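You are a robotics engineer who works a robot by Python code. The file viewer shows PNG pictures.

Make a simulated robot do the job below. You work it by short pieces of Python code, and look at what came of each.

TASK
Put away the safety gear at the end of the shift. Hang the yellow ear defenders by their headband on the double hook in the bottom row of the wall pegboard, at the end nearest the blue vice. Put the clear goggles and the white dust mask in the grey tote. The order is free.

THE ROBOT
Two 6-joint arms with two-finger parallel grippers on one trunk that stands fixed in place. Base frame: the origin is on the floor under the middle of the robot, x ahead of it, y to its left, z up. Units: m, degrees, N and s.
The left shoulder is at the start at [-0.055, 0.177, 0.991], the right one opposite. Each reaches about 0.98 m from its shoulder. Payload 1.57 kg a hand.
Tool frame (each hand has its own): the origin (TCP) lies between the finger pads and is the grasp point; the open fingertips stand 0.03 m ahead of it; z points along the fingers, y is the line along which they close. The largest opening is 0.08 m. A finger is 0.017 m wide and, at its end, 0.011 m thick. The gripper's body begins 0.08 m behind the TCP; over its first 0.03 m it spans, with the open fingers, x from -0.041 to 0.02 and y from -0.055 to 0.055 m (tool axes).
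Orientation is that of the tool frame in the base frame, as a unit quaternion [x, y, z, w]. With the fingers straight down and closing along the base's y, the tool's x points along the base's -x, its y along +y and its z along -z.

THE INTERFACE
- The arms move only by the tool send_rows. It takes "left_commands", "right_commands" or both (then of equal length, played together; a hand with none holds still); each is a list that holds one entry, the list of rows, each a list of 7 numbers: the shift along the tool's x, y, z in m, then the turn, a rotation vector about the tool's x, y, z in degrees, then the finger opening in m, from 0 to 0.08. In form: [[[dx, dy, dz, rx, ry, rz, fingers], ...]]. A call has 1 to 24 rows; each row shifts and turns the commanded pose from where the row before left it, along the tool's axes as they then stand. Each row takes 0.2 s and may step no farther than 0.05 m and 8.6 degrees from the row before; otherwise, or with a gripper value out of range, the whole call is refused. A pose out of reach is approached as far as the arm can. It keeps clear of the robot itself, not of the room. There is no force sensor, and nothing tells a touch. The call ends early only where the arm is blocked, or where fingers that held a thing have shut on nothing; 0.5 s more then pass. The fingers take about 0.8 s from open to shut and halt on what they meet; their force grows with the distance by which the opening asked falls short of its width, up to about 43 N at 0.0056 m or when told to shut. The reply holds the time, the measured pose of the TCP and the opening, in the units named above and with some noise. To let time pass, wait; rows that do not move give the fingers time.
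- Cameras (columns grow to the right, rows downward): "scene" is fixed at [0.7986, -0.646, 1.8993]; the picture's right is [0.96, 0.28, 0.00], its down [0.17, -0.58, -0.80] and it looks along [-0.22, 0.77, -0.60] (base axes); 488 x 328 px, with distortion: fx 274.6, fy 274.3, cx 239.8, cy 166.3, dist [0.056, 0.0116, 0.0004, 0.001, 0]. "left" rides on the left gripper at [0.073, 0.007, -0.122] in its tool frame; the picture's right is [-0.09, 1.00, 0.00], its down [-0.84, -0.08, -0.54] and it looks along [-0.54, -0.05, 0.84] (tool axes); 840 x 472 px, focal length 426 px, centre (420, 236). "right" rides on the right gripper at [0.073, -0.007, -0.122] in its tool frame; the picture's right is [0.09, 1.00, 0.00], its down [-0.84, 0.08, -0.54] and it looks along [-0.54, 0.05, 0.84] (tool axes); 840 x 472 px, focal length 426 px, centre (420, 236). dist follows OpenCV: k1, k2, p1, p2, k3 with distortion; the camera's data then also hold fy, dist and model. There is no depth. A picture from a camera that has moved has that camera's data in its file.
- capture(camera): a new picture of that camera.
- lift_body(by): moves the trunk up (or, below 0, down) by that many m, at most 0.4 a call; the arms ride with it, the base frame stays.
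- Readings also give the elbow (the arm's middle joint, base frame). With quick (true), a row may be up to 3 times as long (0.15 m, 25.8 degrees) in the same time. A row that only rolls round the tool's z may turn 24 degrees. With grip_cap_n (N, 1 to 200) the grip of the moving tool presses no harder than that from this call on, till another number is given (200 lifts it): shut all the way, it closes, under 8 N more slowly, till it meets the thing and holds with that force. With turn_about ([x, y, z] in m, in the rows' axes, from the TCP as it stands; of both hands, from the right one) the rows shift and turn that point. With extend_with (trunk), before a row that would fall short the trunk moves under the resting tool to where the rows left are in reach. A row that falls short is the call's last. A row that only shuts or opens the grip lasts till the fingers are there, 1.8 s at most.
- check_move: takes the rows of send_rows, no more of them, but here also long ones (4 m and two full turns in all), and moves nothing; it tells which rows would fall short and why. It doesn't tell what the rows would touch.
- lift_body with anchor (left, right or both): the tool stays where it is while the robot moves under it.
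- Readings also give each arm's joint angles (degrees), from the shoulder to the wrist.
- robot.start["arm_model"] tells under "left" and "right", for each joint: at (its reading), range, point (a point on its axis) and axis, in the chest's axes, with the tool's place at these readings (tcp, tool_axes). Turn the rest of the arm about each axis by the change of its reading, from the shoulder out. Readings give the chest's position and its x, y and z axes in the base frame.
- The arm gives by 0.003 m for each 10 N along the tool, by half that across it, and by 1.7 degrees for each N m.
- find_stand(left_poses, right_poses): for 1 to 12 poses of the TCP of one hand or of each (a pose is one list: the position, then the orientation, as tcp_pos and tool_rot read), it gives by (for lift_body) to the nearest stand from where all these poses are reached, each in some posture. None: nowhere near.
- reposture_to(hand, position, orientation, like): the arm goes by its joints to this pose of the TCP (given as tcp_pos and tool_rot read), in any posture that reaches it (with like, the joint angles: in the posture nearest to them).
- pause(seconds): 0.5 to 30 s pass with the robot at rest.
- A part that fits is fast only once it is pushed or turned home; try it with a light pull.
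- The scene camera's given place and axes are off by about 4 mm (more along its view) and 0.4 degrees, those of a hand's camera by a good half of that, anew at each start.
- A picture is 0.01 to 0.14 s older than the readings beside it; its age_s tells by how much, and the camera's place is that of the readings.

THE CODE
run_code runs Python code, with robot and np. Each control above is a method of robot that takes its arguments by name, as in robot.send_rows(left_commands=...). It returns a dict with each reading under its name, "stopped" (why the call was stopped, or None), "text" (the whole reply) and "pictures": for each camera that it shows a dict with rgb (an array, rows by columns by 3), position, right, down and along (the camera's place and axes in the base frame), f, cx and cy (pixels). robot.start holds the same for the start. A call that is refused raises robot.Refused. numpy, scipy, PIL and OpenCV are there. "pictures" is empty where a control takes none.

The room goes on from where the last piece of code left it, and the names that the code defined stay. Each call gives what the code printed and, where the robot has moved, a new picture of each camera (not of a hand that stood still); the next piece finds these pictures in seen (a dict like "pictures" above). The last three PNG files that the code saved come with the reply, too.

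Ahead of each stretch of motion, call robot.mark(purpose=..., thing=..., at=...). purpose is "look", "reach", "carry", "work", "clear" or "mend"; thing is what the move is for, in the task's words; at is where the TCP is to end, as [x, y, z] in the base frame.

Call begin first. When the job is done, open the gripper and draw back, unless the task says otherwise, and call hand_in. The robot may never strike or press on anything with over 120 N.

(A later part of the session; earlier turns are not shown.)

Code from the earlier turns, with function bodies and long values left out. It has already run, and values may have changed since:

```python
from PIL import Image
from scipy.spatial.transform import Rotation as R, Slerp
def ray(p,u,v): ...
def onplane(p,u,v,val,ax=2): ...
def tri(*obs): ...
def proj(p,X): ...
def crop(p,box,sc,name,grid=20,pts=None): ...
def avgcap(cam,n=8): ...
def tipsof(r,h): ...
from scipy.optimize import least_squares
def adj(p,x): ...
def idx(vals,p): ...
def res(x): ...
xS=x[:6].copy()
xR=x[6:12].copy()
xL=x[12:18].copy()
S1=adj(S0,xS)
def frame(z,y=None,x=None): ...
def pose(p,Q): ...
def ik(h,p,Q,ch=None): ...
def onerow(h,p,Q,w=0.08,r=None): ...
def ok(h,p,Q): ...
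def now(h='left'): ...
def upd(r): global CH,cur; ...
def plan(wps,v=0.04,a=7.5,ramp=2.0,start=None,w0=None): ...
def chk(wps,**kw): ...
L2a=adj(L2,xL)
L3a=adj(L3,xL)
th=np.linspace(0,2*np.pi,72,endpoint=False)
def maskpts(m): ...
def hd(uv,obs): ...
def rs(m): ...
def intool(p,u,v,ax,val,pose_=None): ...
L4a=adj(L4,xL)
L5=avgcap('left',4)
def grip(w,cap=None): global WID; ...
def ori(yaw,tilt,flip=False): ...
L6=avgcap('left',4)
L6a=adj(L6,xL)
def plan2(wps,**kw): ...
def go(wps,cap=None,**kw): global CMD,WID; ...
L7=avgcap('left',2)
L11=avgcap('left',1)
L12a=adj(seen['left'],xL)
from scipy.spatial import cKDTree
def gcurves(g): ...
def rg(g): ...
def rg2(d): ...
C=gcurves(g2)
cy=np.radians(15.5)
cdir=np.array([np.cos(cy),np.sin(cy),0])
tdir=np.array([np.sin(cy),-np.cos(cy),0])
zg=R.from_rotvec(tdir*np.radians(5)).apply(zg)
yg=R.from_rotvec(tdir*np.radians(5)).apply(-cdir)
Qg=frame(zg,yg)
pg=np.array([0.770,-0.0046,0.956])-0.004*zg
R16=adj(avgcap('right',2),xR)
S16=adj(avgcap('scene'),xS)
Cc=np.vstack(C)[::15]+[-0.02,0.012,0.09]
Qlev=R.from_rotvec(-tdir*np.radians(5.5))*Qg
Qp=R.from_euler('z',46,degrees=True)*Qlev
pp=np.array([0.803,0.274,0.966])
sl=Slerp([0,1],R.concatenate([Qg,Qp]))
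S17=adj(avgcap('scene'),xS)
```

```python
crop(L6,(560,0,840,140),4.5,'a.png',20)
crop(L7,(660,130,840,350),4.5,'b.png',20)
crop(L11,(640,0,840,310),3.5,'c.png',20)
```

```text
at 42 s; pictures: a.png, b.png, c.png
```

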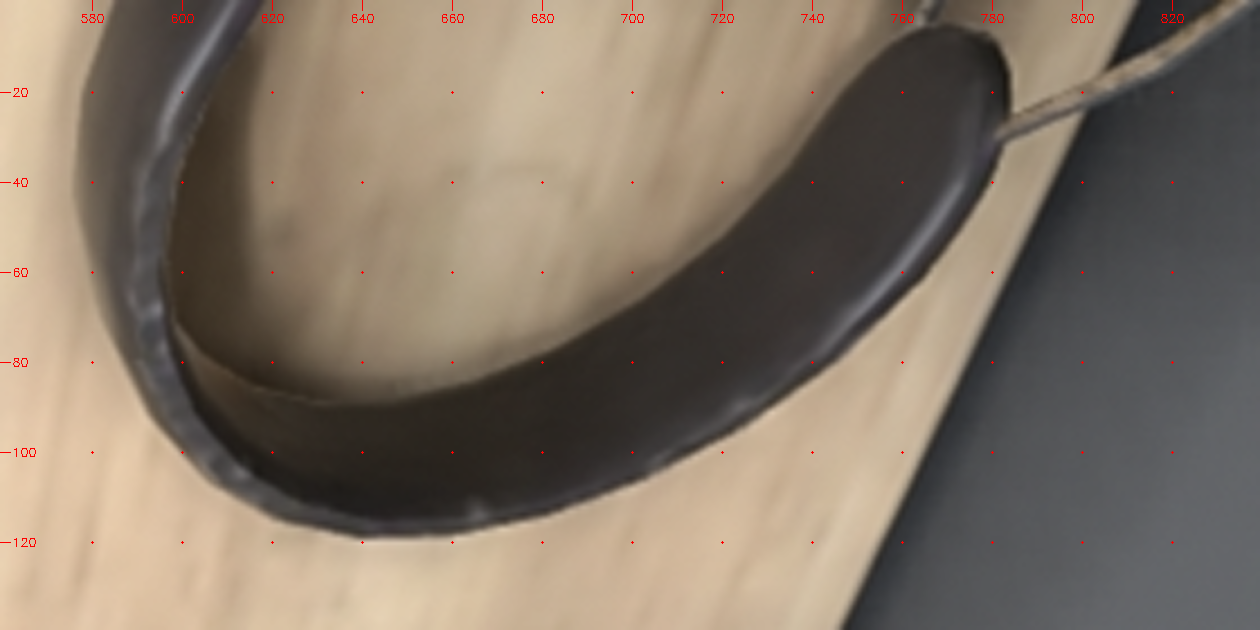

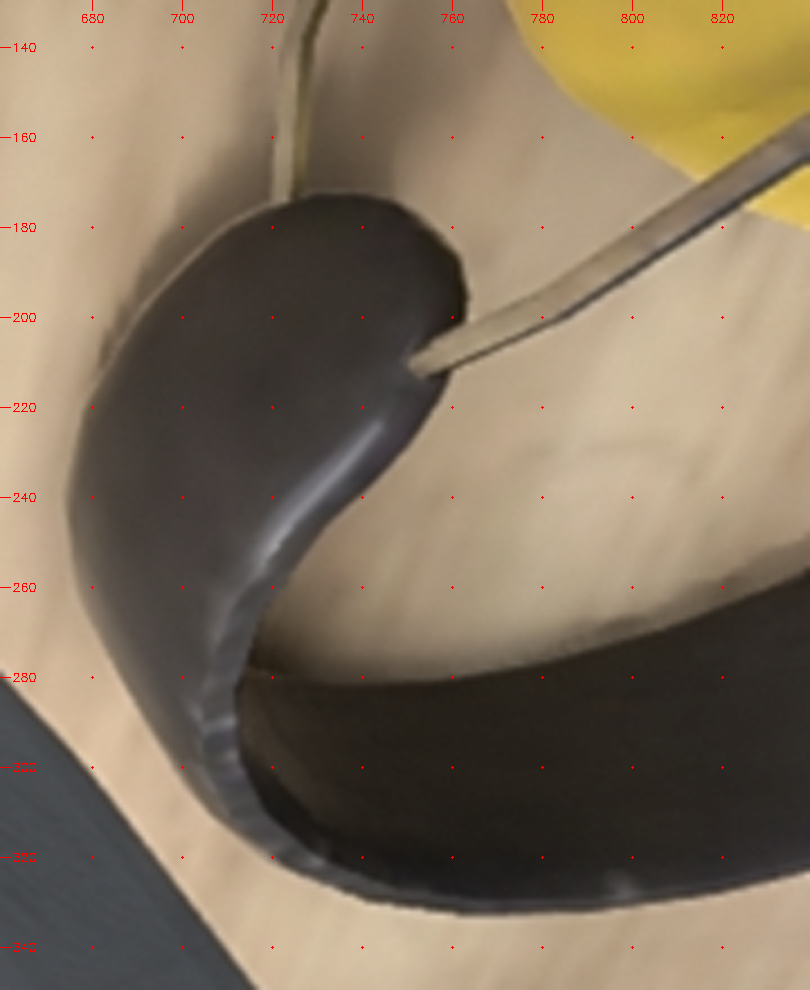

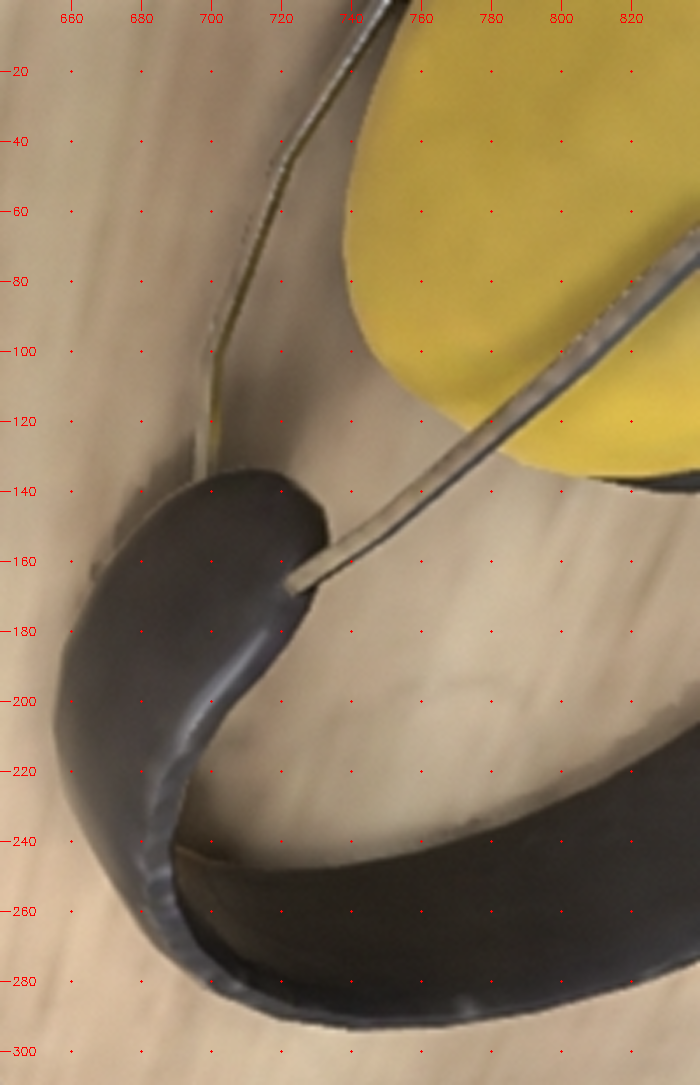

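```python
L7a=adj(L7,xL);L11a=adj(L11,xL);L5a=adj(L5,xL)
print('wire top near',tri((L7a,751,211),(L11a,722,168),(L4a,733,220),(L3a,509,252)))
print('spot',tri((L7a,798,326),(L11a,773,287),(L4a,774,313),(L3a,558,305.5),(L6a,665,113)))
an=np.radians(np.linspace(-110,110,700))
def Rear(e): return R.from_euler('ZYX',[e[3],e[4],0],degrees=True)
def band(e,nn,dr=0,an=an):
    return Rear(e).apply(np.stack([(e[5]+dr)*np.cos(an),(e[6]+dr)*np.sin(an),nn*e[7]+0*an],1))+e[:3]
ob=[(L6a,1,[(608,5),(595,35),(592,62),(597,85),(610,103),(635,115),(665,115.5),(700,105),(725,91),(750,72),(772,44)]),(L6a,-1,[(615,86),(638,89),(665,84),(695,69),(720,52),(740,30)]),
(L7a,1,[(735,235),(715,260),(708,290),(713,310),(730,323),(770,330),(820,325)]),(L7a,-1,[(725,281),(760,280),(800,271),(835,258)]),
(L11a,1,[(705,195),(690,220),(685,250),(700,279),(740,291),(790,286),(830,275)]),(L11a,-1,[(700,247),(730,248),(780,237),(830,213)]),
(L4a,1,[(722,237),(705,260),(701,285),(715,306),(750,315.5),(800,310)]),(L4a,-1,[(715,277),(750,275),(800,261)]),
(L3a,1,[(503,263),(500.5,275),(507,292),(525,304),(548,307.5),(570,304)]),(L3a,-1,[(520,279),(540,283),(560,280)])]
def re_(e):
    return np.concatenate([cKDTree(proj(p,band(e,k))).query(o)[0] for p,k,o in ob]+[cKDTree(proj(S1,band(e,0))).query([(234,192),(241,195),(248,193.5),(250.7,189),(248,183),(244,181)])[0]*2])
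o=least_squares(re_,[0.495,0.405,0.927,-13,8,0.06,0.052,0.014],x_scale=[.01,.01,.01,5,5,.01,.01,.01]);E=o.x;print(E,np.sqrt(np.mean(o.fun**2)))
print(band(E,-1,an=np.radians([-100,-90,-75,-60,-30,0,90])))
def cup(c,sg,e=None):
    e=E if e is None else e
    a0,s_in,s_out,ra,rn,tl=c
    t=np.linspace(0,np.pi/2,10);prof=[(s_in,0.8),(s_in+0.004,0.95),(s_in+0.012,1.0)]+[(s_in+0.016+(s_out-s_in-0.016)*np.sin(k)**.65,max(np.cos(k),0)**.65) for k in t]
    X=np.array([[a0+ra*rr*np.cos(q),sg*(ss+tl*ra*rr*np.cos(q)),rn*rr*np.sin(q)] for ss,rr in prof for q in th[::2]])
    return Rear(e).apply(X)+e[:3]
oc=[(L3a,-1,[(513,195),(517,170),(530,148),(550,133),(575,130.5),(595,135),(602,155),(600,182),(595,200),(520,229),(543,240)]),(L3a,1,[(610,151),(632,141.5),(655,147),(675,160),(681,185),(672,218),(655,240),(642,248)]),
(L2a,-1,[(393.5,380),(397,358),(408,347.5),(423,345.5),(432,352),(433,372),(429,395),(420,408),(402,404)]),(L2a,1,[(441,385),(445,360),(456,350),(472,355),(481,378),(476,400),(458,413),(444,406)]),
(L4a,-1,[(746,140),(758,95),(790,45),(830,13),(757,173),(790,194),(830,203)]),(S1,-1,[(216.2,181),(219,176.5),(219,187.5),(226,191.5),(232,189.5)]),(S1,1,[(225,170),(231,168.5),(237,172),(240.5,177)])]
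o=least_squares(lambda c:np.concatenate([hd(proj(p,cup(c,k)),ob_) for p,k,ob_ in oc]),[-0.075,0.005,0.058,0.048,0.037,0],x_scale=[.01]*5+[.1]);CU=o.x;print(CU,np.sqrt(np.mean(o.fun**2)))
M=np.vstack([band(E,1)[::15],band(E,-1)[::15],cup(CU,1)[::3],cup(CU,-1)[::3]])
crop(L3a,(480,110,700,320),5,'a.png',20,M);crop(L2a,(370,320,510,430),7,'b.png',20,M)
```

```text
wire top near (array([0.4775, 0.3456, 0.9493]), [0.0008, 0.0009, 0.0008, 0.002])
spot (array([0.5558, 0.3986, 0.9421]), [0.0007, 0.0008, 0.0004, 0.0013, 0.0006])
[ 0.501   0.3924  0.9338 -9.9751  8.8361  0.0543  0.0539  0.0169] 1.141629201968712
[[0.4801 0.3422 0.9185]
 [0.4891 0.3397 0.9171]
 [0.5031 0.3391 0.9149]
 [0.5168 0.3422 0.9129]
 [0.5395 0.3583 0.9099]
 [0.5513 0.3836 0.9088]
 [0.5078 0.446  0.9171]]
[-0.0798 -0.0017  0.06    0.0462  0.041  -0.0505] 7.286847300100067
at 42 s; pictures: a.png, b.png
```

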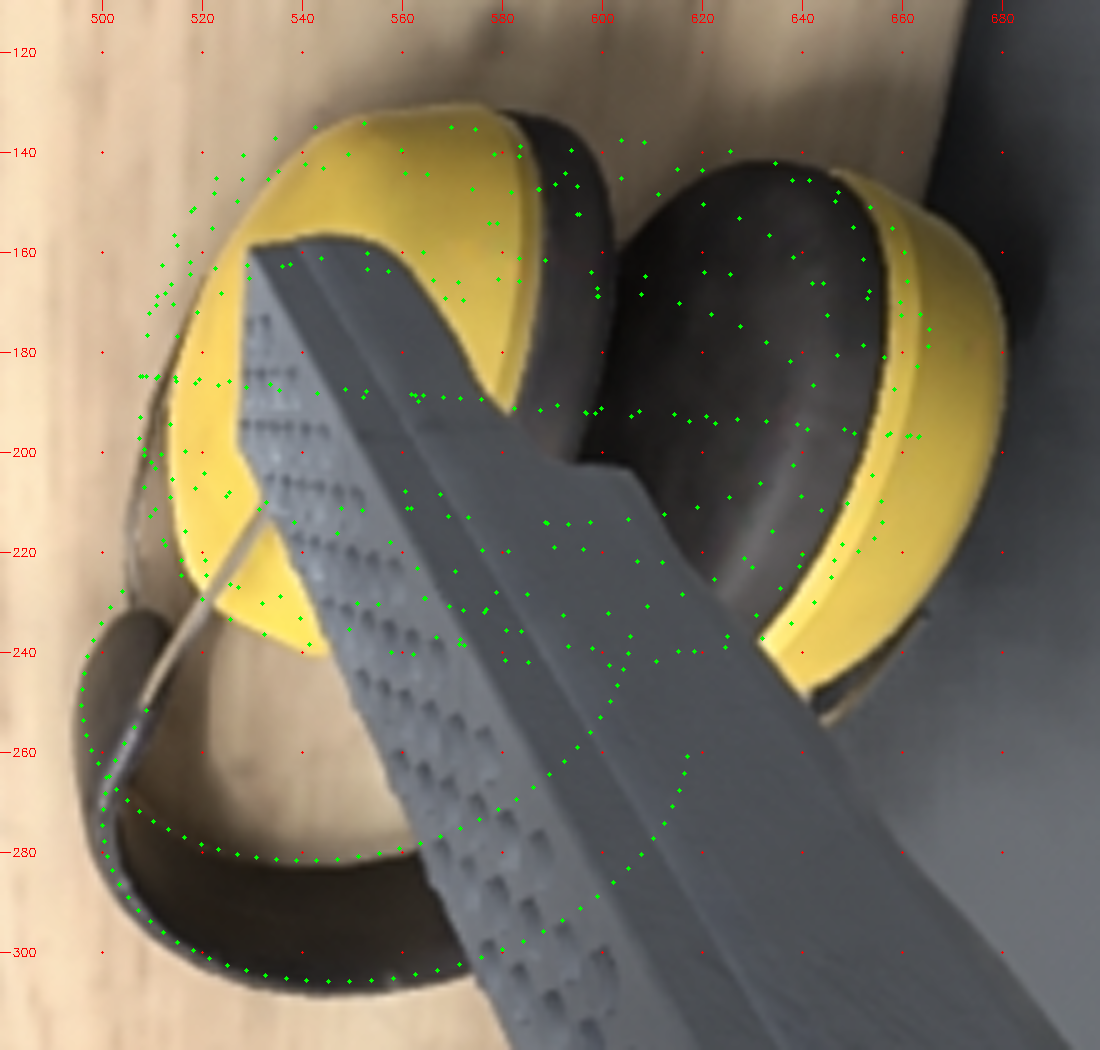

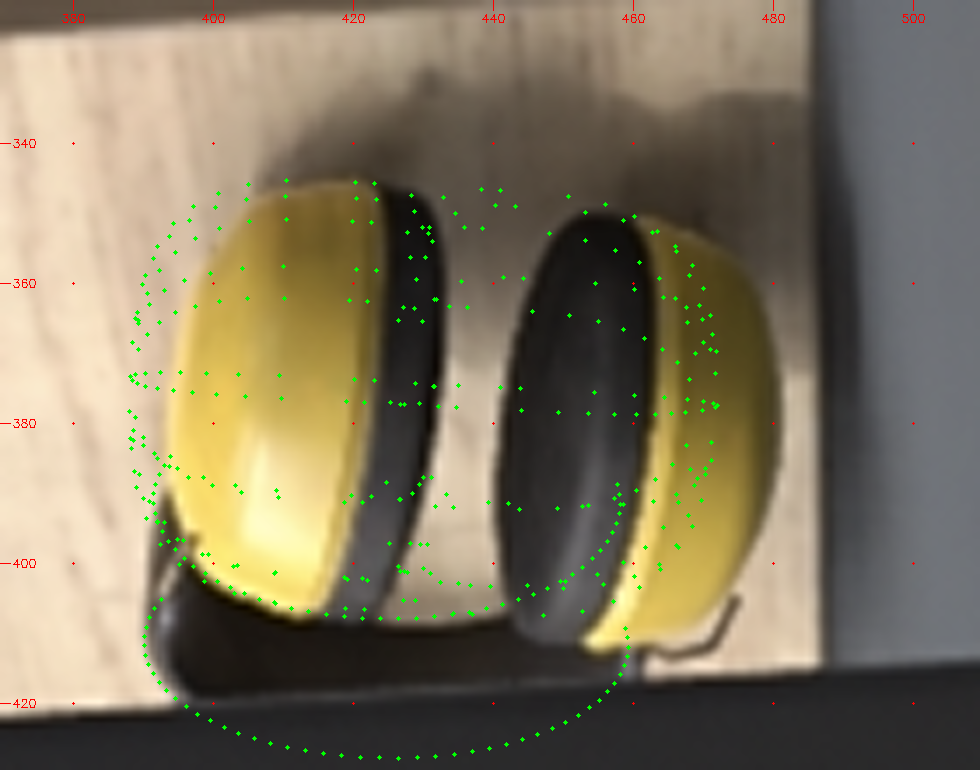

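```python
o=least_squares(lambda x:np.concatenate([re_(x[:8])]+[hd(proj(p,cup(x[8:],k,x[:8])),ob_) for p,k,ob_ in oc]),np.r_[E[:3],-17,E[4:],-0.08,0.005,0.06,0.047,0.04,0],x_scale=[.01,.01,.01,5,5,.01,.01,.01]+[.01]*5+[.1]);E=o.x[:8];CU=o.x[8:];print(E,CU,np.sqrt(np.mean(o.fun**2)))
M=np.vstack([band(E,1)[::15],band(E,-1)[::15],cup(CU,1)[::3],cup(CU,-1)[::3]])
crop(L3a,(480,110,700,320),4,'a.png',20,M)
Re=Rear(E);Mloc=Re.inv().apply(M-E[:3])
def grasp_local(phi,ang=-90,depth=0.012,flip=True):
    a=np.radians(ang);rad=np.array([np.cos(a),np.sin(a),0]);tan=np.array([-np.sin(a),np.cos(a),0]);n=np.array([0,0,1.])
    f=np.radians(phi);z=-n*np.cos(f)+tan*np.sin(f);x=(tan*np.cos(f)+n*np.sin(f))*(1 if flip else -1)
    return rad*0.054-z*depth,frame(z,x=x)
Rh0=R.from_matrix(np.array([[0,0,1],[-1,0,0],[0,-1,0.]]).T)
def hangR(yaw,roll,pitch=0): return R.from_euler('z',-yaw,degrees=True)*R.from_euler('y',roll,degrees=True)*R.from_euler('x',-pitch,degrees=True)*Rh0
for phi in (30,40,50):
  for yaw,roll in ((0,0),(5,5),(8,8),(12,10)):
    pl,Ql=grasp_local(phi);Rh=hangR(yaw,roll);c=np.array([0.628,0.435,1.512+0.03-0.051])
    k=ik('left',c+Rh.apply(pl),Rh*Ql);print(phi,yaw,roll,round(k['d'],3),k['q'].round(0),'ymax',(Rh.apply(Mloc)+c)[:,1].max().round(3))
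  k=ik('left',E[:3]+Re.apply(pl),Re*Ql);print('  pick',E[:3]+Re.apply(pl),k['q'].round(0))
```

```text
[  0.4999   0.3927   0.9347 -16.7479  10.2201   0.0559   0.0529   0.0167] [-0.079   0.0128  0.0606  0.0491  0.0414  0.0181] 1.0814753490843148
30 0 0 0.689 [   5.   57.    0.   57. -120.   88.  -84.] ymax 0.476
30 5 5 0.663 [   5.   56.    0.   56. -121.   81.  -86.] ymax 0.48
30 8 8 0.647 [   5.   45.    0.   68. -121.   77.  -87.] ymax 0.482
30 12 10 0.631 [   5.   39.    0.   73. -122.   72.  -86.] ymax 0.486
  pick [0.4805 0.3421 0.946 ] [ 24.  18.   0. 127.  15.  72. 137.]
40 0 0 0.676 [   7.   60.    0.   60. -130.   87.  -83.] ymax 0.476
40 5 5 0.648 [   7.   49.    0.   70. -131.   80.  -83.] ymax 0.48
40 8 8 0.632 [   7.   42.    0.   76. -132.   76.  -83.] ymax 0.482
40 12 10 0.616 [   7.   37.    0.   80. -133.   72.  -82.] ymax 0.486
  pick [0.4786 0.3427 0.9452] [ 27.  17.   0. 132.  24.  66. 131.]
50 0 0 0.667 [   9.   62.    0.   62. -140.   87.  -81.] ymax 0.476
50 5 5 0.639 [   9.   48.    0.   76. -141.   80.  -80.] ymax 0.48
50 8 8 0.623 [  10.   42.    0.   81. -143.   76.  -79.] ymax 0.482
50 12 10 0.608 [  10.   38.    0.   84. -144.   72.  -76.] ymax 0.486
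  pick [0.477  0.3432 0.944 ] [ 30.  17.   0. 139.  34.  61. 124.]
at 42 s; pictures: a.png
```

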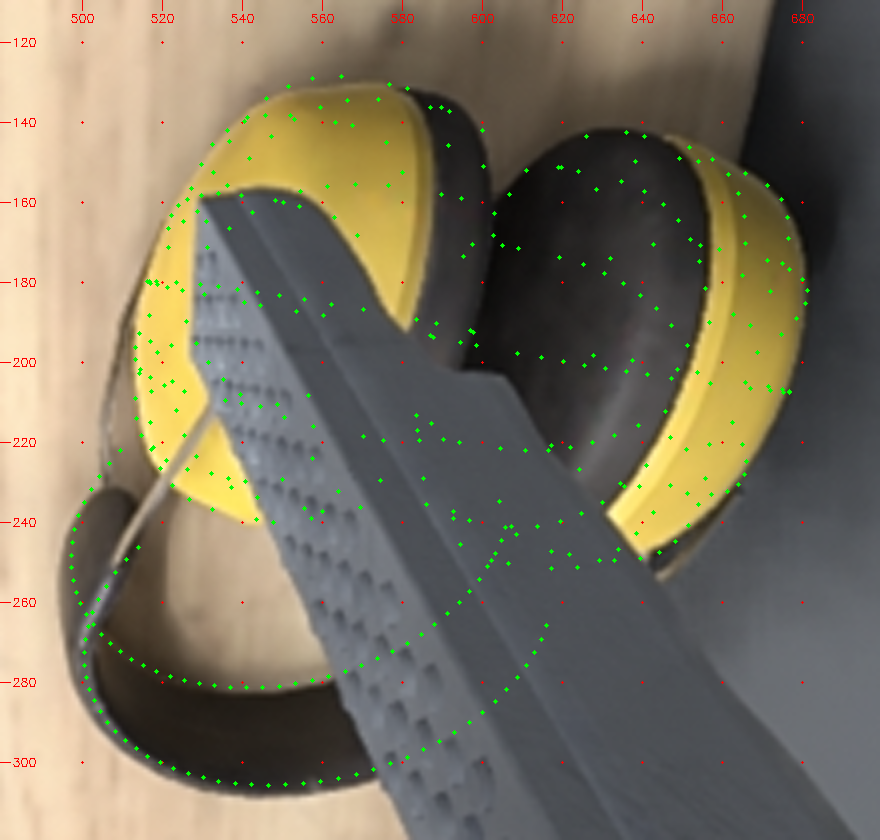

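```python
Sx=adj(avgcap('scene',24),xS)
yb=0.480
for a,b,c,d_ in [((272.8,67.5),(272.5,72.8),(269.6,77),(269,73)),((278.6,68),(278.4,73),(275,77),(275.5,73.5)),((396.5,10),(394.5,17.5),(398,20),(401,14)),((404.5,10),(402,17.5),(406,20),(409.5,14))]:
    A=onplane(Sx,*a,yb-0.003,1);Bq=onplane(Sx,*b,yb-0.003,1);print(A,Bq,onplane(Sx,*c,Bq[0],0),onplane(Sx,*d_,Bq[0],0))
q=dict(Sx);q['rgb']=np.clip((Sx['rgb'].astype(float)-70)*2.6,0,255).astype(np.uint8)
crop(q,(260,58,290,88),28,'a.png',5);crop(q,(386,0,416,30),28,'b.png',5)
def cup_local(phi,past=0.018):
    f=np.radians(phi);z=np.array([np.sin(f),0,-np.cos(f)]);x=np.array([np.cos(f),0,np.sin(f)])
    return np.array([CU[0],-(CU[1]+CU[2])/2,0])+z*(past-0.027),frame(z,x=x)
for nm,(pl,Ql) in dict(band38=grasp_local(38,-81),cup25=cup_local(25),cup35=cup_local(35),cup45=cup_local(45)).items():
  for yaw,roll in ((0,0),(4,3),(8,8),(14,10)):
    Rh=hangR(yaw,roll,6);c=np.array([0.628,0.44,1.512+0.03-0.051])
    k=ik('left',c+Rh.apply(pl),Rh*Ql);print(nm,yaw,roll,round(k['d'],3),k['q'].round(0),'ymax',(Rh.apply(Mloc)+c)[:,1].max().round(3))
  k=ik('left',E[:3]+Re.apply(pl),Re*Ql);print('  pick',E[:3]+Re.apply(pl),k['q'].round(0),'wrist',E[:3]+Re.apply(pl)-0.22*(Re*Ql).apply([0,0,1]))
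```

```text
[0.6168 0.477  1.5351] [0.617 0.477 1.514] [0.617  0.4142 1.5186] [0.617  0.3954 1.5404]
[0.6403 0.477  1.5349] [0.6412 0.477  1.5151] [0.6412 0.3946 1.5275] [0.6412 0.4005 1.5387]
[0.999  0.477  1.7382] [1.0003 0.477  1.7177] [1.0003 0.4114 1.7219] [1.0003 0.3977 1.7396]
[1.0215 0.477  1.7381] [1.0217 0.477  1.7177] [1.0217 0.4114 1.722 ] [1.0217 0.3945 1.7401]
band38 0 0 0.711 [   6.   58.    0.   58. -121.   93.  -77.] ymax 0.473
band38 4 3 0.691 [   5.   57.    0.   57. -122.   88.  -77.] ymax 0.475
band38 8 8 0.667 [   5.   57.    0.   57. -123.   82.  -79.] ymax 0.479
band38 14 10 0.644 [   5.   44.    0.   69. -124.   76.  -77.] ymax 0.484
  pick [0.4869 0.3397 0.9438] [ 24.  16.   0. 132.  16.  62. 144.] wrist [0.3842 0.3485 1.1382]
cup25 0 0 0.656 [   3.   53.    0.   66. -109.   88.  -85.] ymax 0.473
cup25 4 3 0.634 [   3.   43.    0.   75. -109.   83.  -87.] ymax 0.475
cup25 8 8 0.607 [   4.   35.    0.   81. -110.   78.  -90.] ymax 0.479
cup25 14 10 0.582 [   4.   29.    0.   85. -111.   71.  -89.] ymax 0.484
  pick [0.4127 0.3806 0.9575] [ 31.  12.   0. 126.  13.  77. 131.] wrist [0.3589 0.3968 1.1702]
cup35 0 0 0.641 [   5.   49.    0.   77. -119.   88.  -84.] ymax 0.473
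cup35 4 3 0.618 [   5.   42.    0.   83. -120.   83.  -85.] ymax 0.475
cup35 8 8 0.589 [   5.   35.    0.   88. -120.   77.  -87.] ymax 0.479
cup35 14 10 0.564 [   6.   29.    0.   92. -122.   70.  -85.] ymax 0.484
  pick [0.4113 0.381  0.9569] [ 35.  11.   0. 130.  22.  72. 125.] wrist [0.323  0.4076 1.1567]
cup45 0 0 0.63 [   7.   48.    0.   83. -129.   87.  -83.] ymax 0.473
cup45 4 3 0.607 [   7.   42.    0.   89. -130.   82.  -82.] ymax 0.475
cup45 8 8 0.576 [   7.   35.    0.   94. -131.   76.  -83.] ymax 0.479
cup45 14 10 0.553 [   8.   31.    0.   97. -133.   69.  -80.] ymax 0.484
  pick [0.41   0.3814 0.9562] [ 39.  11.   0. 136.  33.  69. 118.] wrist [0.2898 0.4176 1.1369]
at 42 s; pictures: a.png, b.png
```

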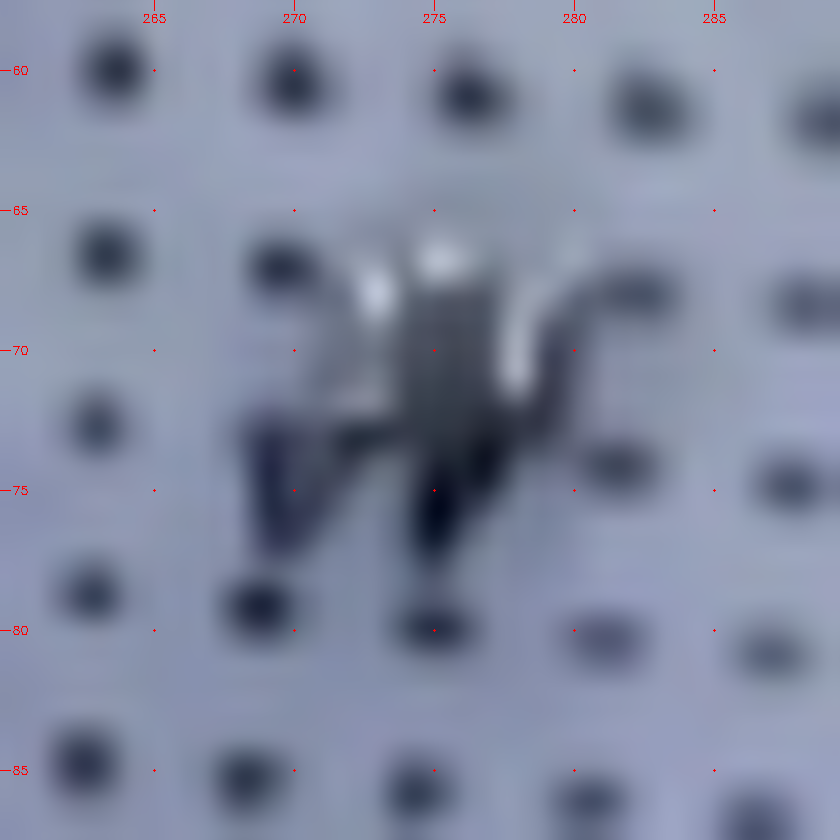

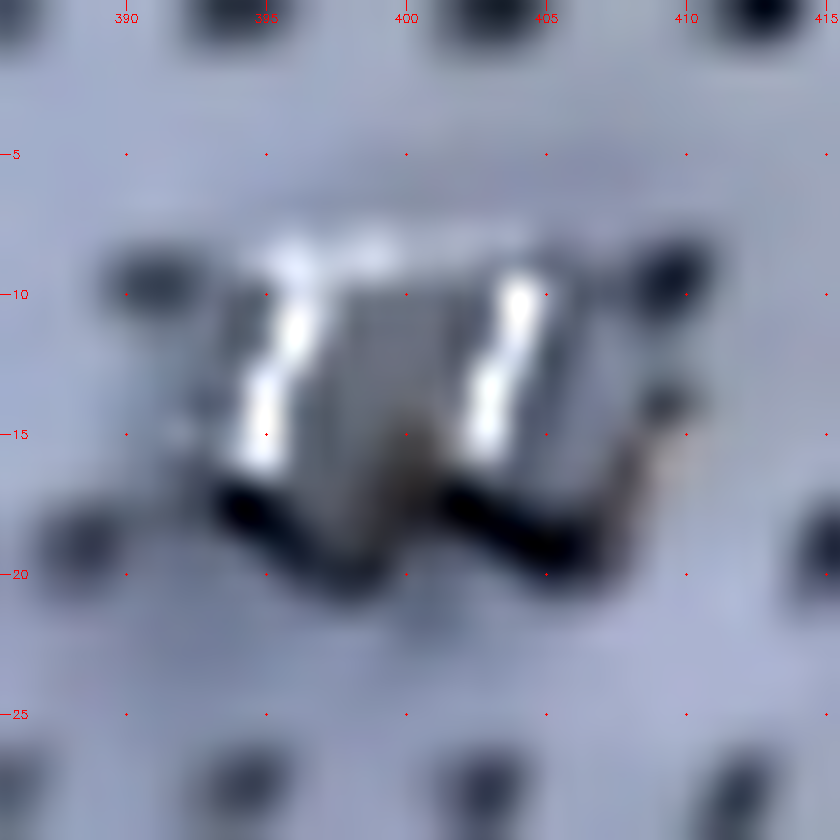

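```python
zp=Qp.apply([0,0,1])
robot.mark(purpose='clear',thing='clear goggles',at=(pp-0.075*zp).tolist())
r=go([(pp+[0,0,-0.003],Qp,0.066)],w0=0.05)
pl,Ql=cup_local(33);Qe=Re*Ql;ze=Qe.apply([0,0,1]);sdir=Re.apply([0,1,0]);pe=E[:3]+Re.apply(pl)
robot.mark(purpose='reach',thing='yellow ear defenders',at=pe.tolist())
r=go([(pp-0.075*zp+[0,0,0.01],Qp,0.066,0.028),((0.67,0.33,1.075),Slerp([0,1],R.concatenate([Qp,Qe]))(0.3),0.065),((0.44,0.375,1.065),Qe,0.064),(pe-0.003*sdir-0.08*ze,Qe,0.062,0.028)])
L18a=adj(avgcap('left',3),xL);S18=adj(avgcap('scene'),xS)
crop(L18a,(300,40,700,400),2.8,'a.png',20,M);crop(S18,(150,90,350,270),6,'c.png',0)
```

```text
2 rows, dmax 0.63 every row is in reach
t 42.8 stopped None pos [0.8036, 0.2739, 0.9624] rot [0.917, -0.233, 0.313, 0.085] w 0.0664 q [13.3, 61.1, 0.0, 95.6, 29.8, 59.9, 129.4]
err [ 0.0006 -0.0001 -0.0006] [ 0.0113  0.1764 -0.2116]
16 rows, dmax 0.63 every row is in reach
t 46.3 stopped None pos [0.3815, 0.3883, 1.0304] rot [0.97, -0.143, 0.196, 0.028] w 0.0634 q [37.6, -0.3, 0.0, 115.5, 21.4, 74.0, 122.4]
err [ 0.0005  0.0013 -0.0004] [ 0.0801 -0.0789 -0.0046]
at 46 s; pictures: scene, left, a.png, c.png
```

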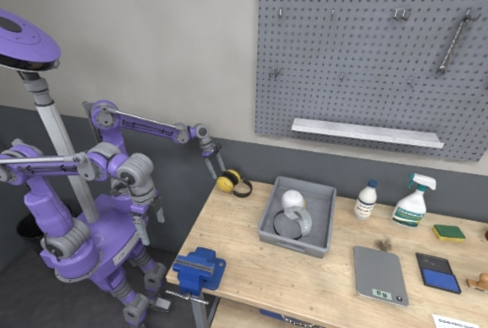

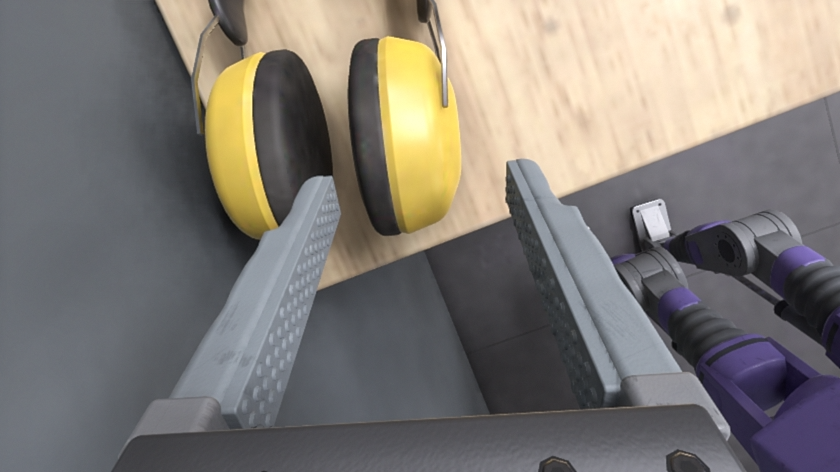

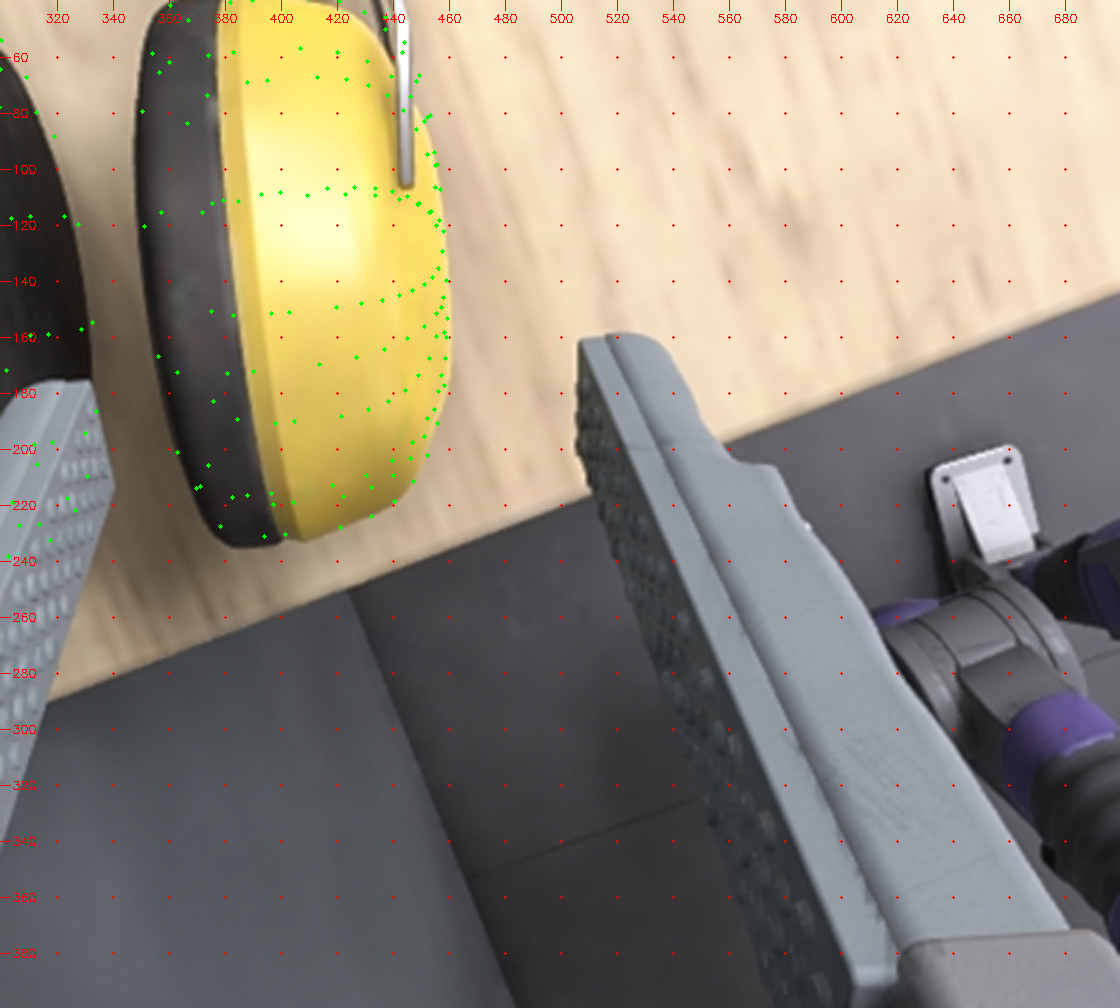

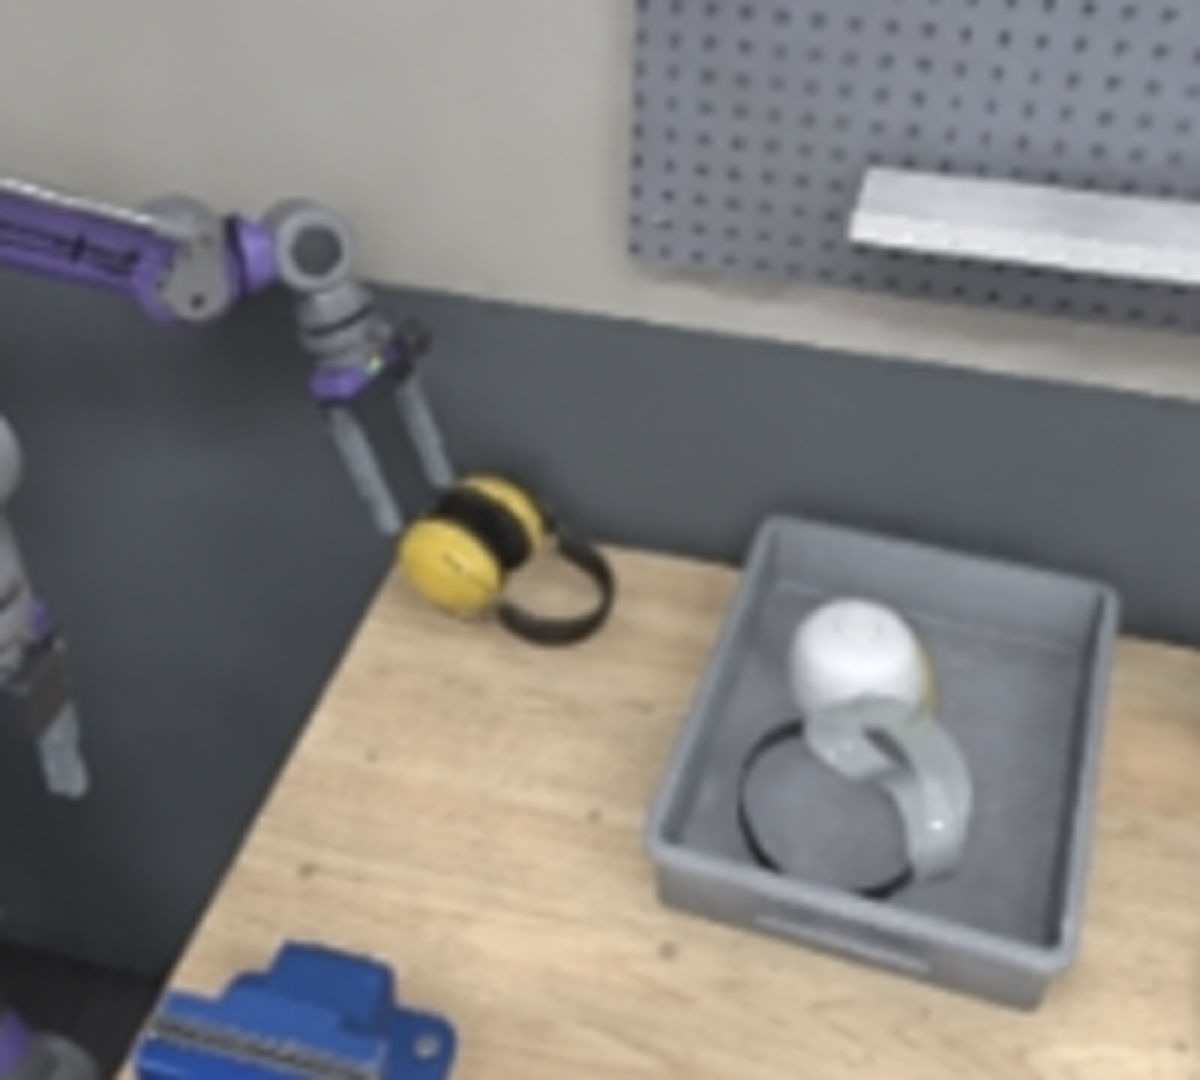

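```python
robot.mark(purpose='reach',thing='yellow ear defenders',at=pe.tolist())
r=go([(pe-0.002*sdir+0.002*ze,Qe,0.062)],v=0.017)
L19a=adj(avgcap('left',2),xL);crop(L19a,(80,0,640,400),2,'a.png',20,M)
```

```text
6 rows, dmax 0.352 every row is in reach
t 48.0 stopped None pos [0.4105, 0.3775, 0.9558] rot [0.97, -0.142, 0.194, 0.028] w 0.0634 q [33.5, 11.0, 0.0, 129.9, 20.2, 72.6, 126.4]
err [-0.0012 -0.0013  0.0006] [0.0904 0.1467 0.0999]
at 48 s; pictures: scene, left, a.png
```

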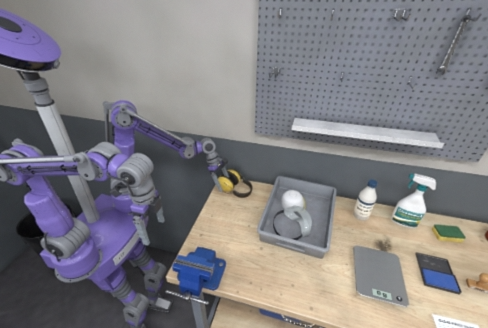

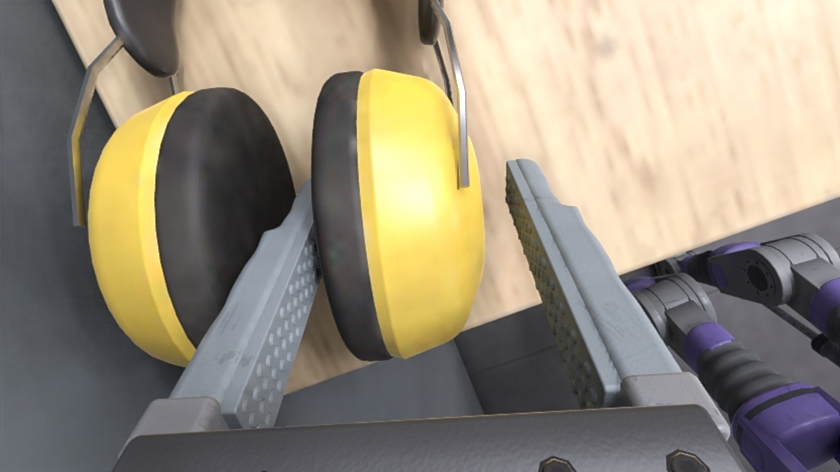

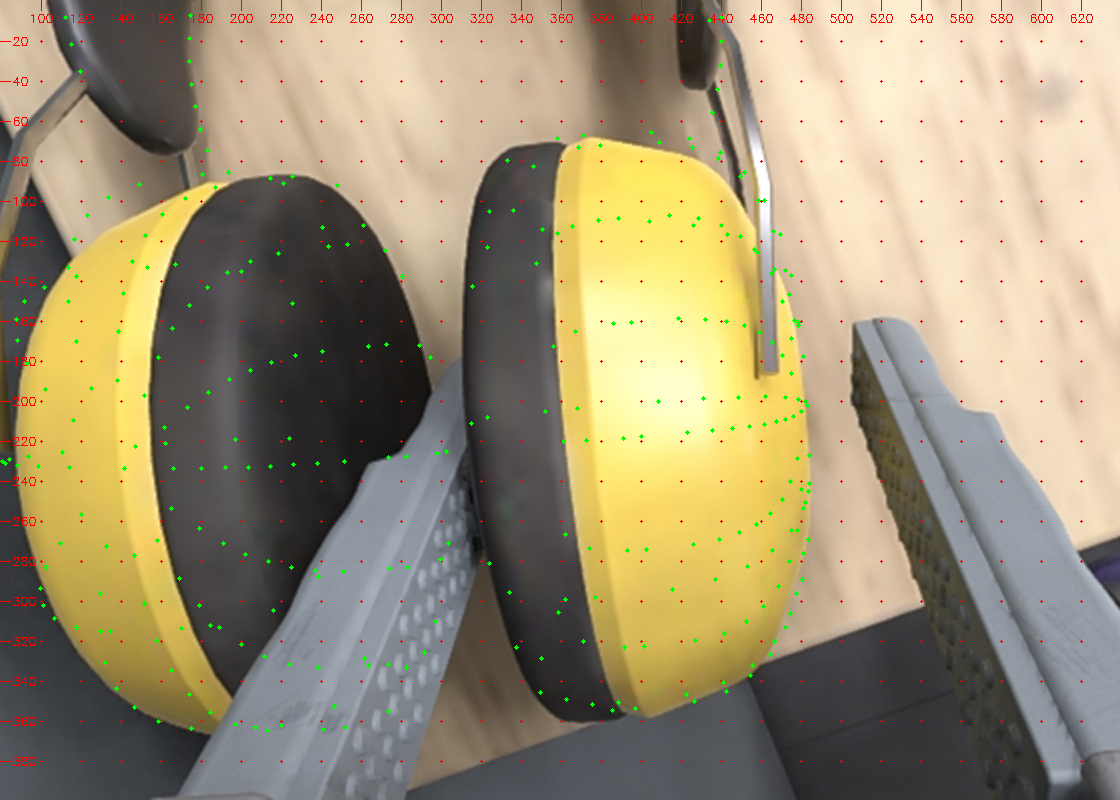

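```python
pe2=pe+0.0005*sdir+0.002*ze
r=go([(pe2,Qe,0.034)],w0=0.034)
L20=avgcap('left',1);Image.fromarray(L20['rgb']).save('a.png')
assert 0.038<r['left_width']<0.056
robot.mark(purpose='carry',thing='yellow ear defenders',at=[0.665,0.43,1.385])
r=go([(pe2+[0,-0.005,0.03],Qe,0.034,0.015),(pe2+[0.015,-0.04,0.10],Qe,0.034)],v=0.03)
L21a=adj(avgcap('left',2),xL);S21=adj(avgcap('scene'),xS)
Mt=Qe.inv().apply(M-pe2)
def Mw(): p,Q=now();return Q.apply(Mt)+p
crop(L21a,(40,0,640,400),2,'b.png',20,Mw());crop(S21,(195,140,275,215),12,'c.png',10,Mw()[:94])
```

```text
2 rows, dmax 0.339 every row is in reach
t 48.8 stopped None pos [0.4136, 0.3809, 0.955] rot [0.97, -0.142, 0.194, 0.028] w 0.0508 q [33.8, 11.4, 0.0, 129.7, 20.3, 72.8, 126.1]
err [ 0.0012 -0.0003 -0.0002] [0.0904 0.1467 0.0999]
6 rows, dmax 0.379 every row is in reach
t 50.5 stopped None pos [0.4286, 0.341, 1.0565] rot [0.97, -0.143, 0.194, 0.03] w 0.0508 q [28.4, 0.0, 0.0, 109.9, 18.6, 71.0, 131.6]
err [ 0.0012 -0.0002  0.0013] [-0.1095  0.1761 -0.056 ]
at 50 s; pictures: scene, left, a.png, b.png, c.png
```

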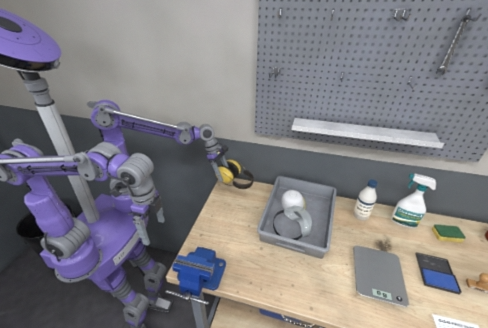

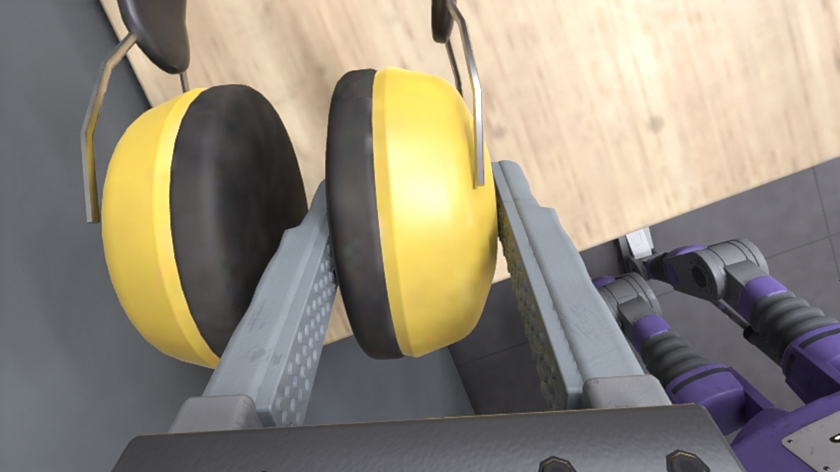

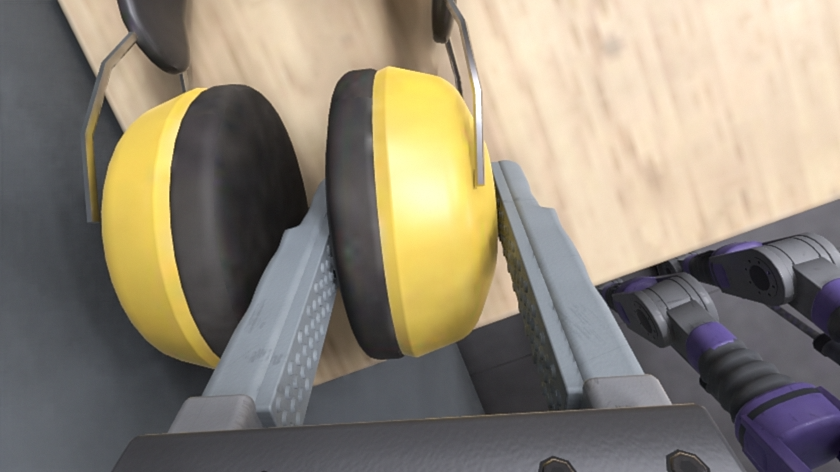

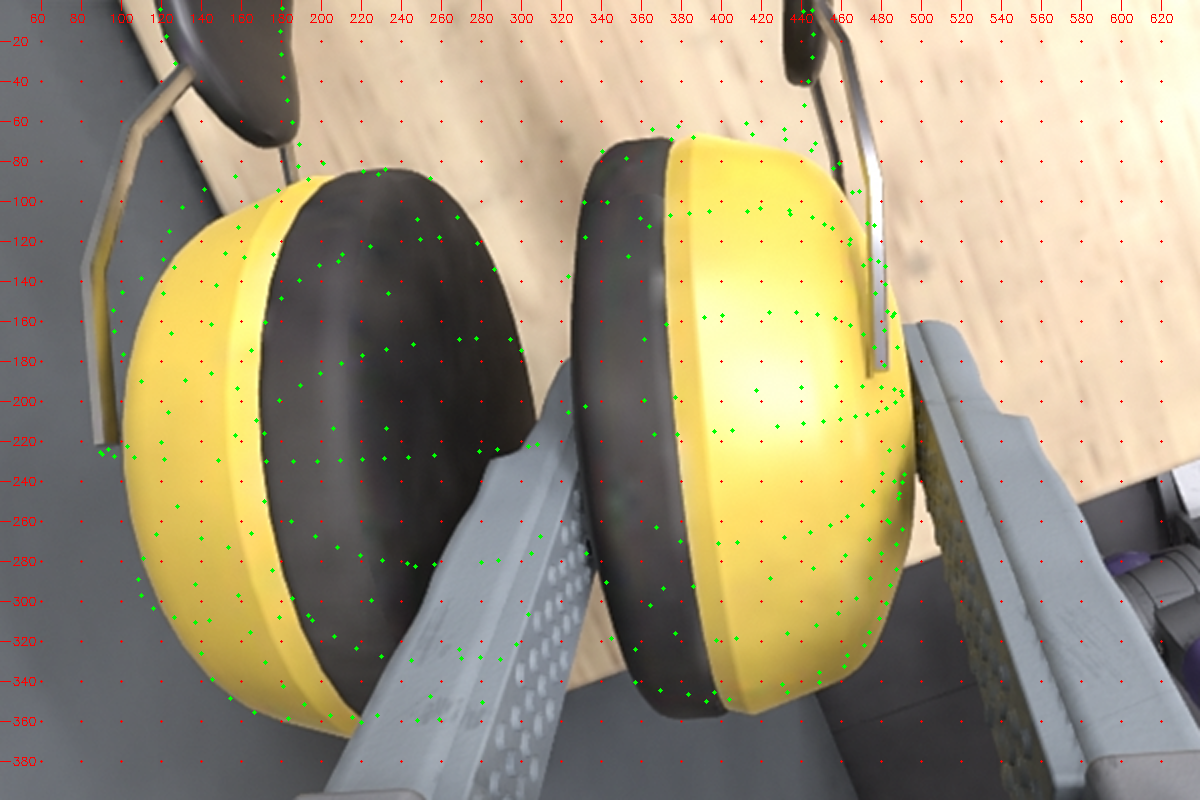

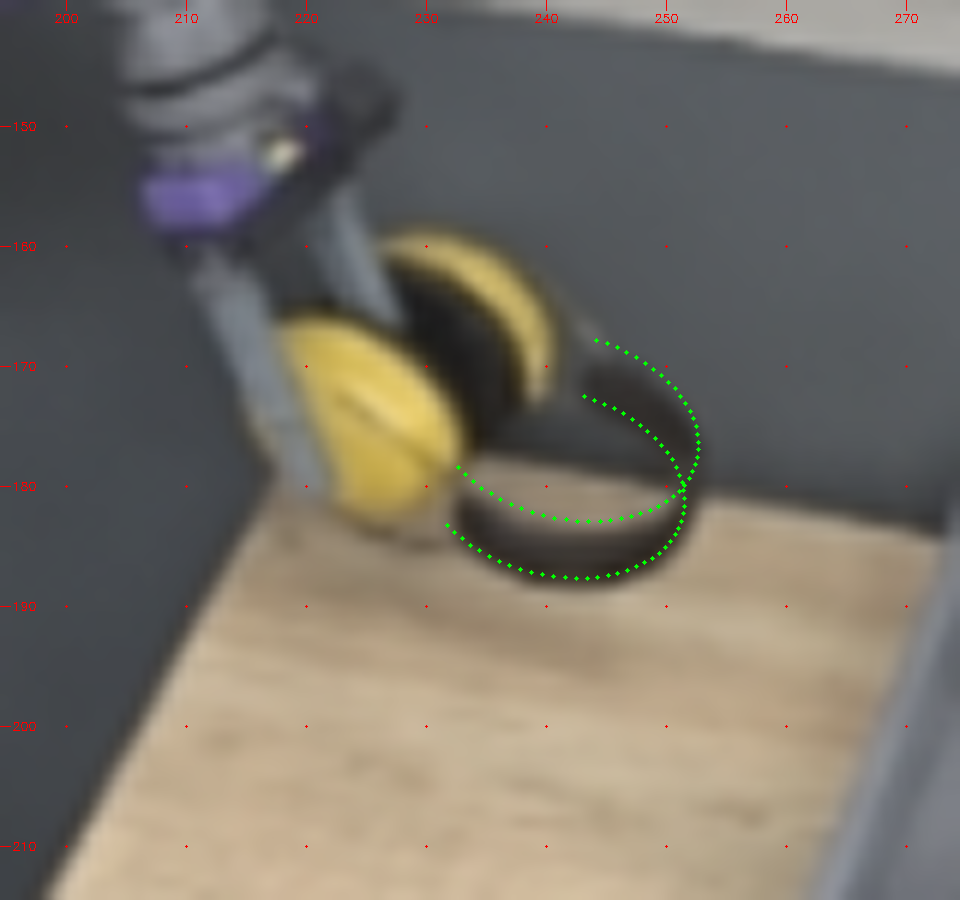

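```python
ct=Qe.inv().apply(E[:3]-pe2);Rt=Qe.inv()*Re
def tcp_for(c,Rh): Q=Rh*Rt.inv();return np.array(c)-Q.apply(ct),Q
pw,Qw=tcp_for((0.61,0.275,1.515),hangR(4,2));print(pw)
sl=Slerp([0,1],R.concatenate([Qe,Qw]))
wps=[((0.56,0.27,1.24),sl(0.45),0.034),(pw,Qw,0.034)]
rows,P,Q=plan2(wps);print(len(rows),robot.check_move(left_commands=[rows.tolist()])['text'])
for i in range(len(P)):
    k=ik('left',P[i],Q[i]);X=Q[i].apply(Mt)+P[i];print(P[i],round(k['d'],3),k['q'].round(0),X[:,1].max().round(3),X[:,2].min().round(3),(P[i]-0.22*Q[i].apply([0,0,1])))
```

```text
[0.6428 0.2668 1.4309]
19 left hand would fall short: row 6, 7, 8, 9, 10, 11, 12, 13, 14, 15, 16, 17, 18, 19 (row 6: joint 6 at its end (1 is at the shoulder); short by 0.03 m and 8.0 degrees; another posture of the arm reaches the last pose; with extend_with the robot looks for a place from which the rows are in reach)
[0.4274 0.3412 1.0552] 0.379 [ 28.  -0.   0. 110.  19.  71. 131.] 0.439 1.008 [0.3458 0.3658 1.2581]
[0.4327 0.3379 1.0617] 0.379 [ 27.  -1.   0. 109.  18.  69. 133.] 0.435 1.015 [0.346  0.3576 1.2629]
[0.4483 0.3279 1.0809] 0.379 [ 24.  -4.   0. 106.  15.  62. 139.] 0.426 1.034 [0.3472 0.3326 1.2762]
[0.4684 0.3149 1.1061] 0.382 [ 19.  -6.   0. 103.   9.  54. 148.] 0.413 1.059 [0.3501 0.299  1.2909]
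[0.4876 0.3026 1.1309] 0.386 [ 14.  -7.   0. 101.  -0.  47. 159.] 0.401 1.085 [0.3547 0.2659 1.3024]
[0.5057 0.2917 1.1553] 0.392 [  9.  -8.   0.  99. -13.  43. 174.] 0.391 1.11 [0.3611 0.234  1.3108]
[0.5226 0.2825 1.1792] 0.399 [   4.   -7.    0.   98.  -27.   40. -170.] 0.382 1.135 [0.3694 0.2043 1.3164]
[0.538  0.2755 1.2026] 0.408 [   0.   -6.    0.   98.  -43.   41. -155.] 0.375 1.158 [0.3795 0.1775 1.3195]
[0.5519 0.2711 1.2255] 0.418 [  -3.   -4.    0.   98.  -56.   43. -141.] 0.371 1.181 [0.3914 0.1545 1.3205]
[0.5641 0.2698 1.2477] 0.429 [  -6.   -1.    0.   98.  -68.   47. -131.] 0.369 1.204 [0.405  0.1359 1.3197]
[0.5757 0.2692 1.2697] 0.441 [  -8.    2.    0.   98.  -77.   52. -122.] 0.367 1.227 [0.4214 0.1199 1.3178]
[0.5868 0.2686 1.2912] 0.456 [  -9.    5.    0.   98.  -86.   57. -115.] 0.363 1.247 [0.4405 0.106  1.3151]
[0.5974 0.2681 1.3124] 0.473 [ -10.    9.    0.   98.  -93.   62. -110.] 0.357 1.268 [0.4623 0.0945 1.3122]
[0.6073 0.2677 1.3333] 0.493 [ -11.   13.    0.   97.  -99.   68. -105.] 0.349 1.289 [0.4863 0.0855 1.3094]
[0.6164 0.2674 1.3537] 0.514 [ -11.   18.    0.   96. -105.   73. -101.] 0.341 1.31 [0.5122 0.0793 1.3072]
[0.6246 0.2672 1.3737] 0.537 [ -11.   23.    0.   94. -110.   79.  -98.] 0.336 1.33 [0.5396 0.0759 1.3059]
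[0.6318 0.267  1.3932] 0.562 [ -10.   28.    0.   91. -115.   84.  -96.] 0.33 1.349 [0.568  0.0754 1.3059]
[0.6379 0.2669 1.4123] 0.587 [  -9.   33.    0.   88. -119.   89.  -93.] 0.324 1.367 [0.5969 0.0778 1.3076]
[0.6417 0.2668 1.4263] 0.607 [  -9.   38.    0.   84. -122.   93.  -91.] 0.32 1.381 [0.6185 0.0815 1.3101]
[0.6428 0.2668 1.4309] 0.614 [  -8.   39.    0.   83. -123.   95.  -91.] 0.319 1.386 [0.6257 0.0831 1.3112]
at 50 s; pictures: scene
```

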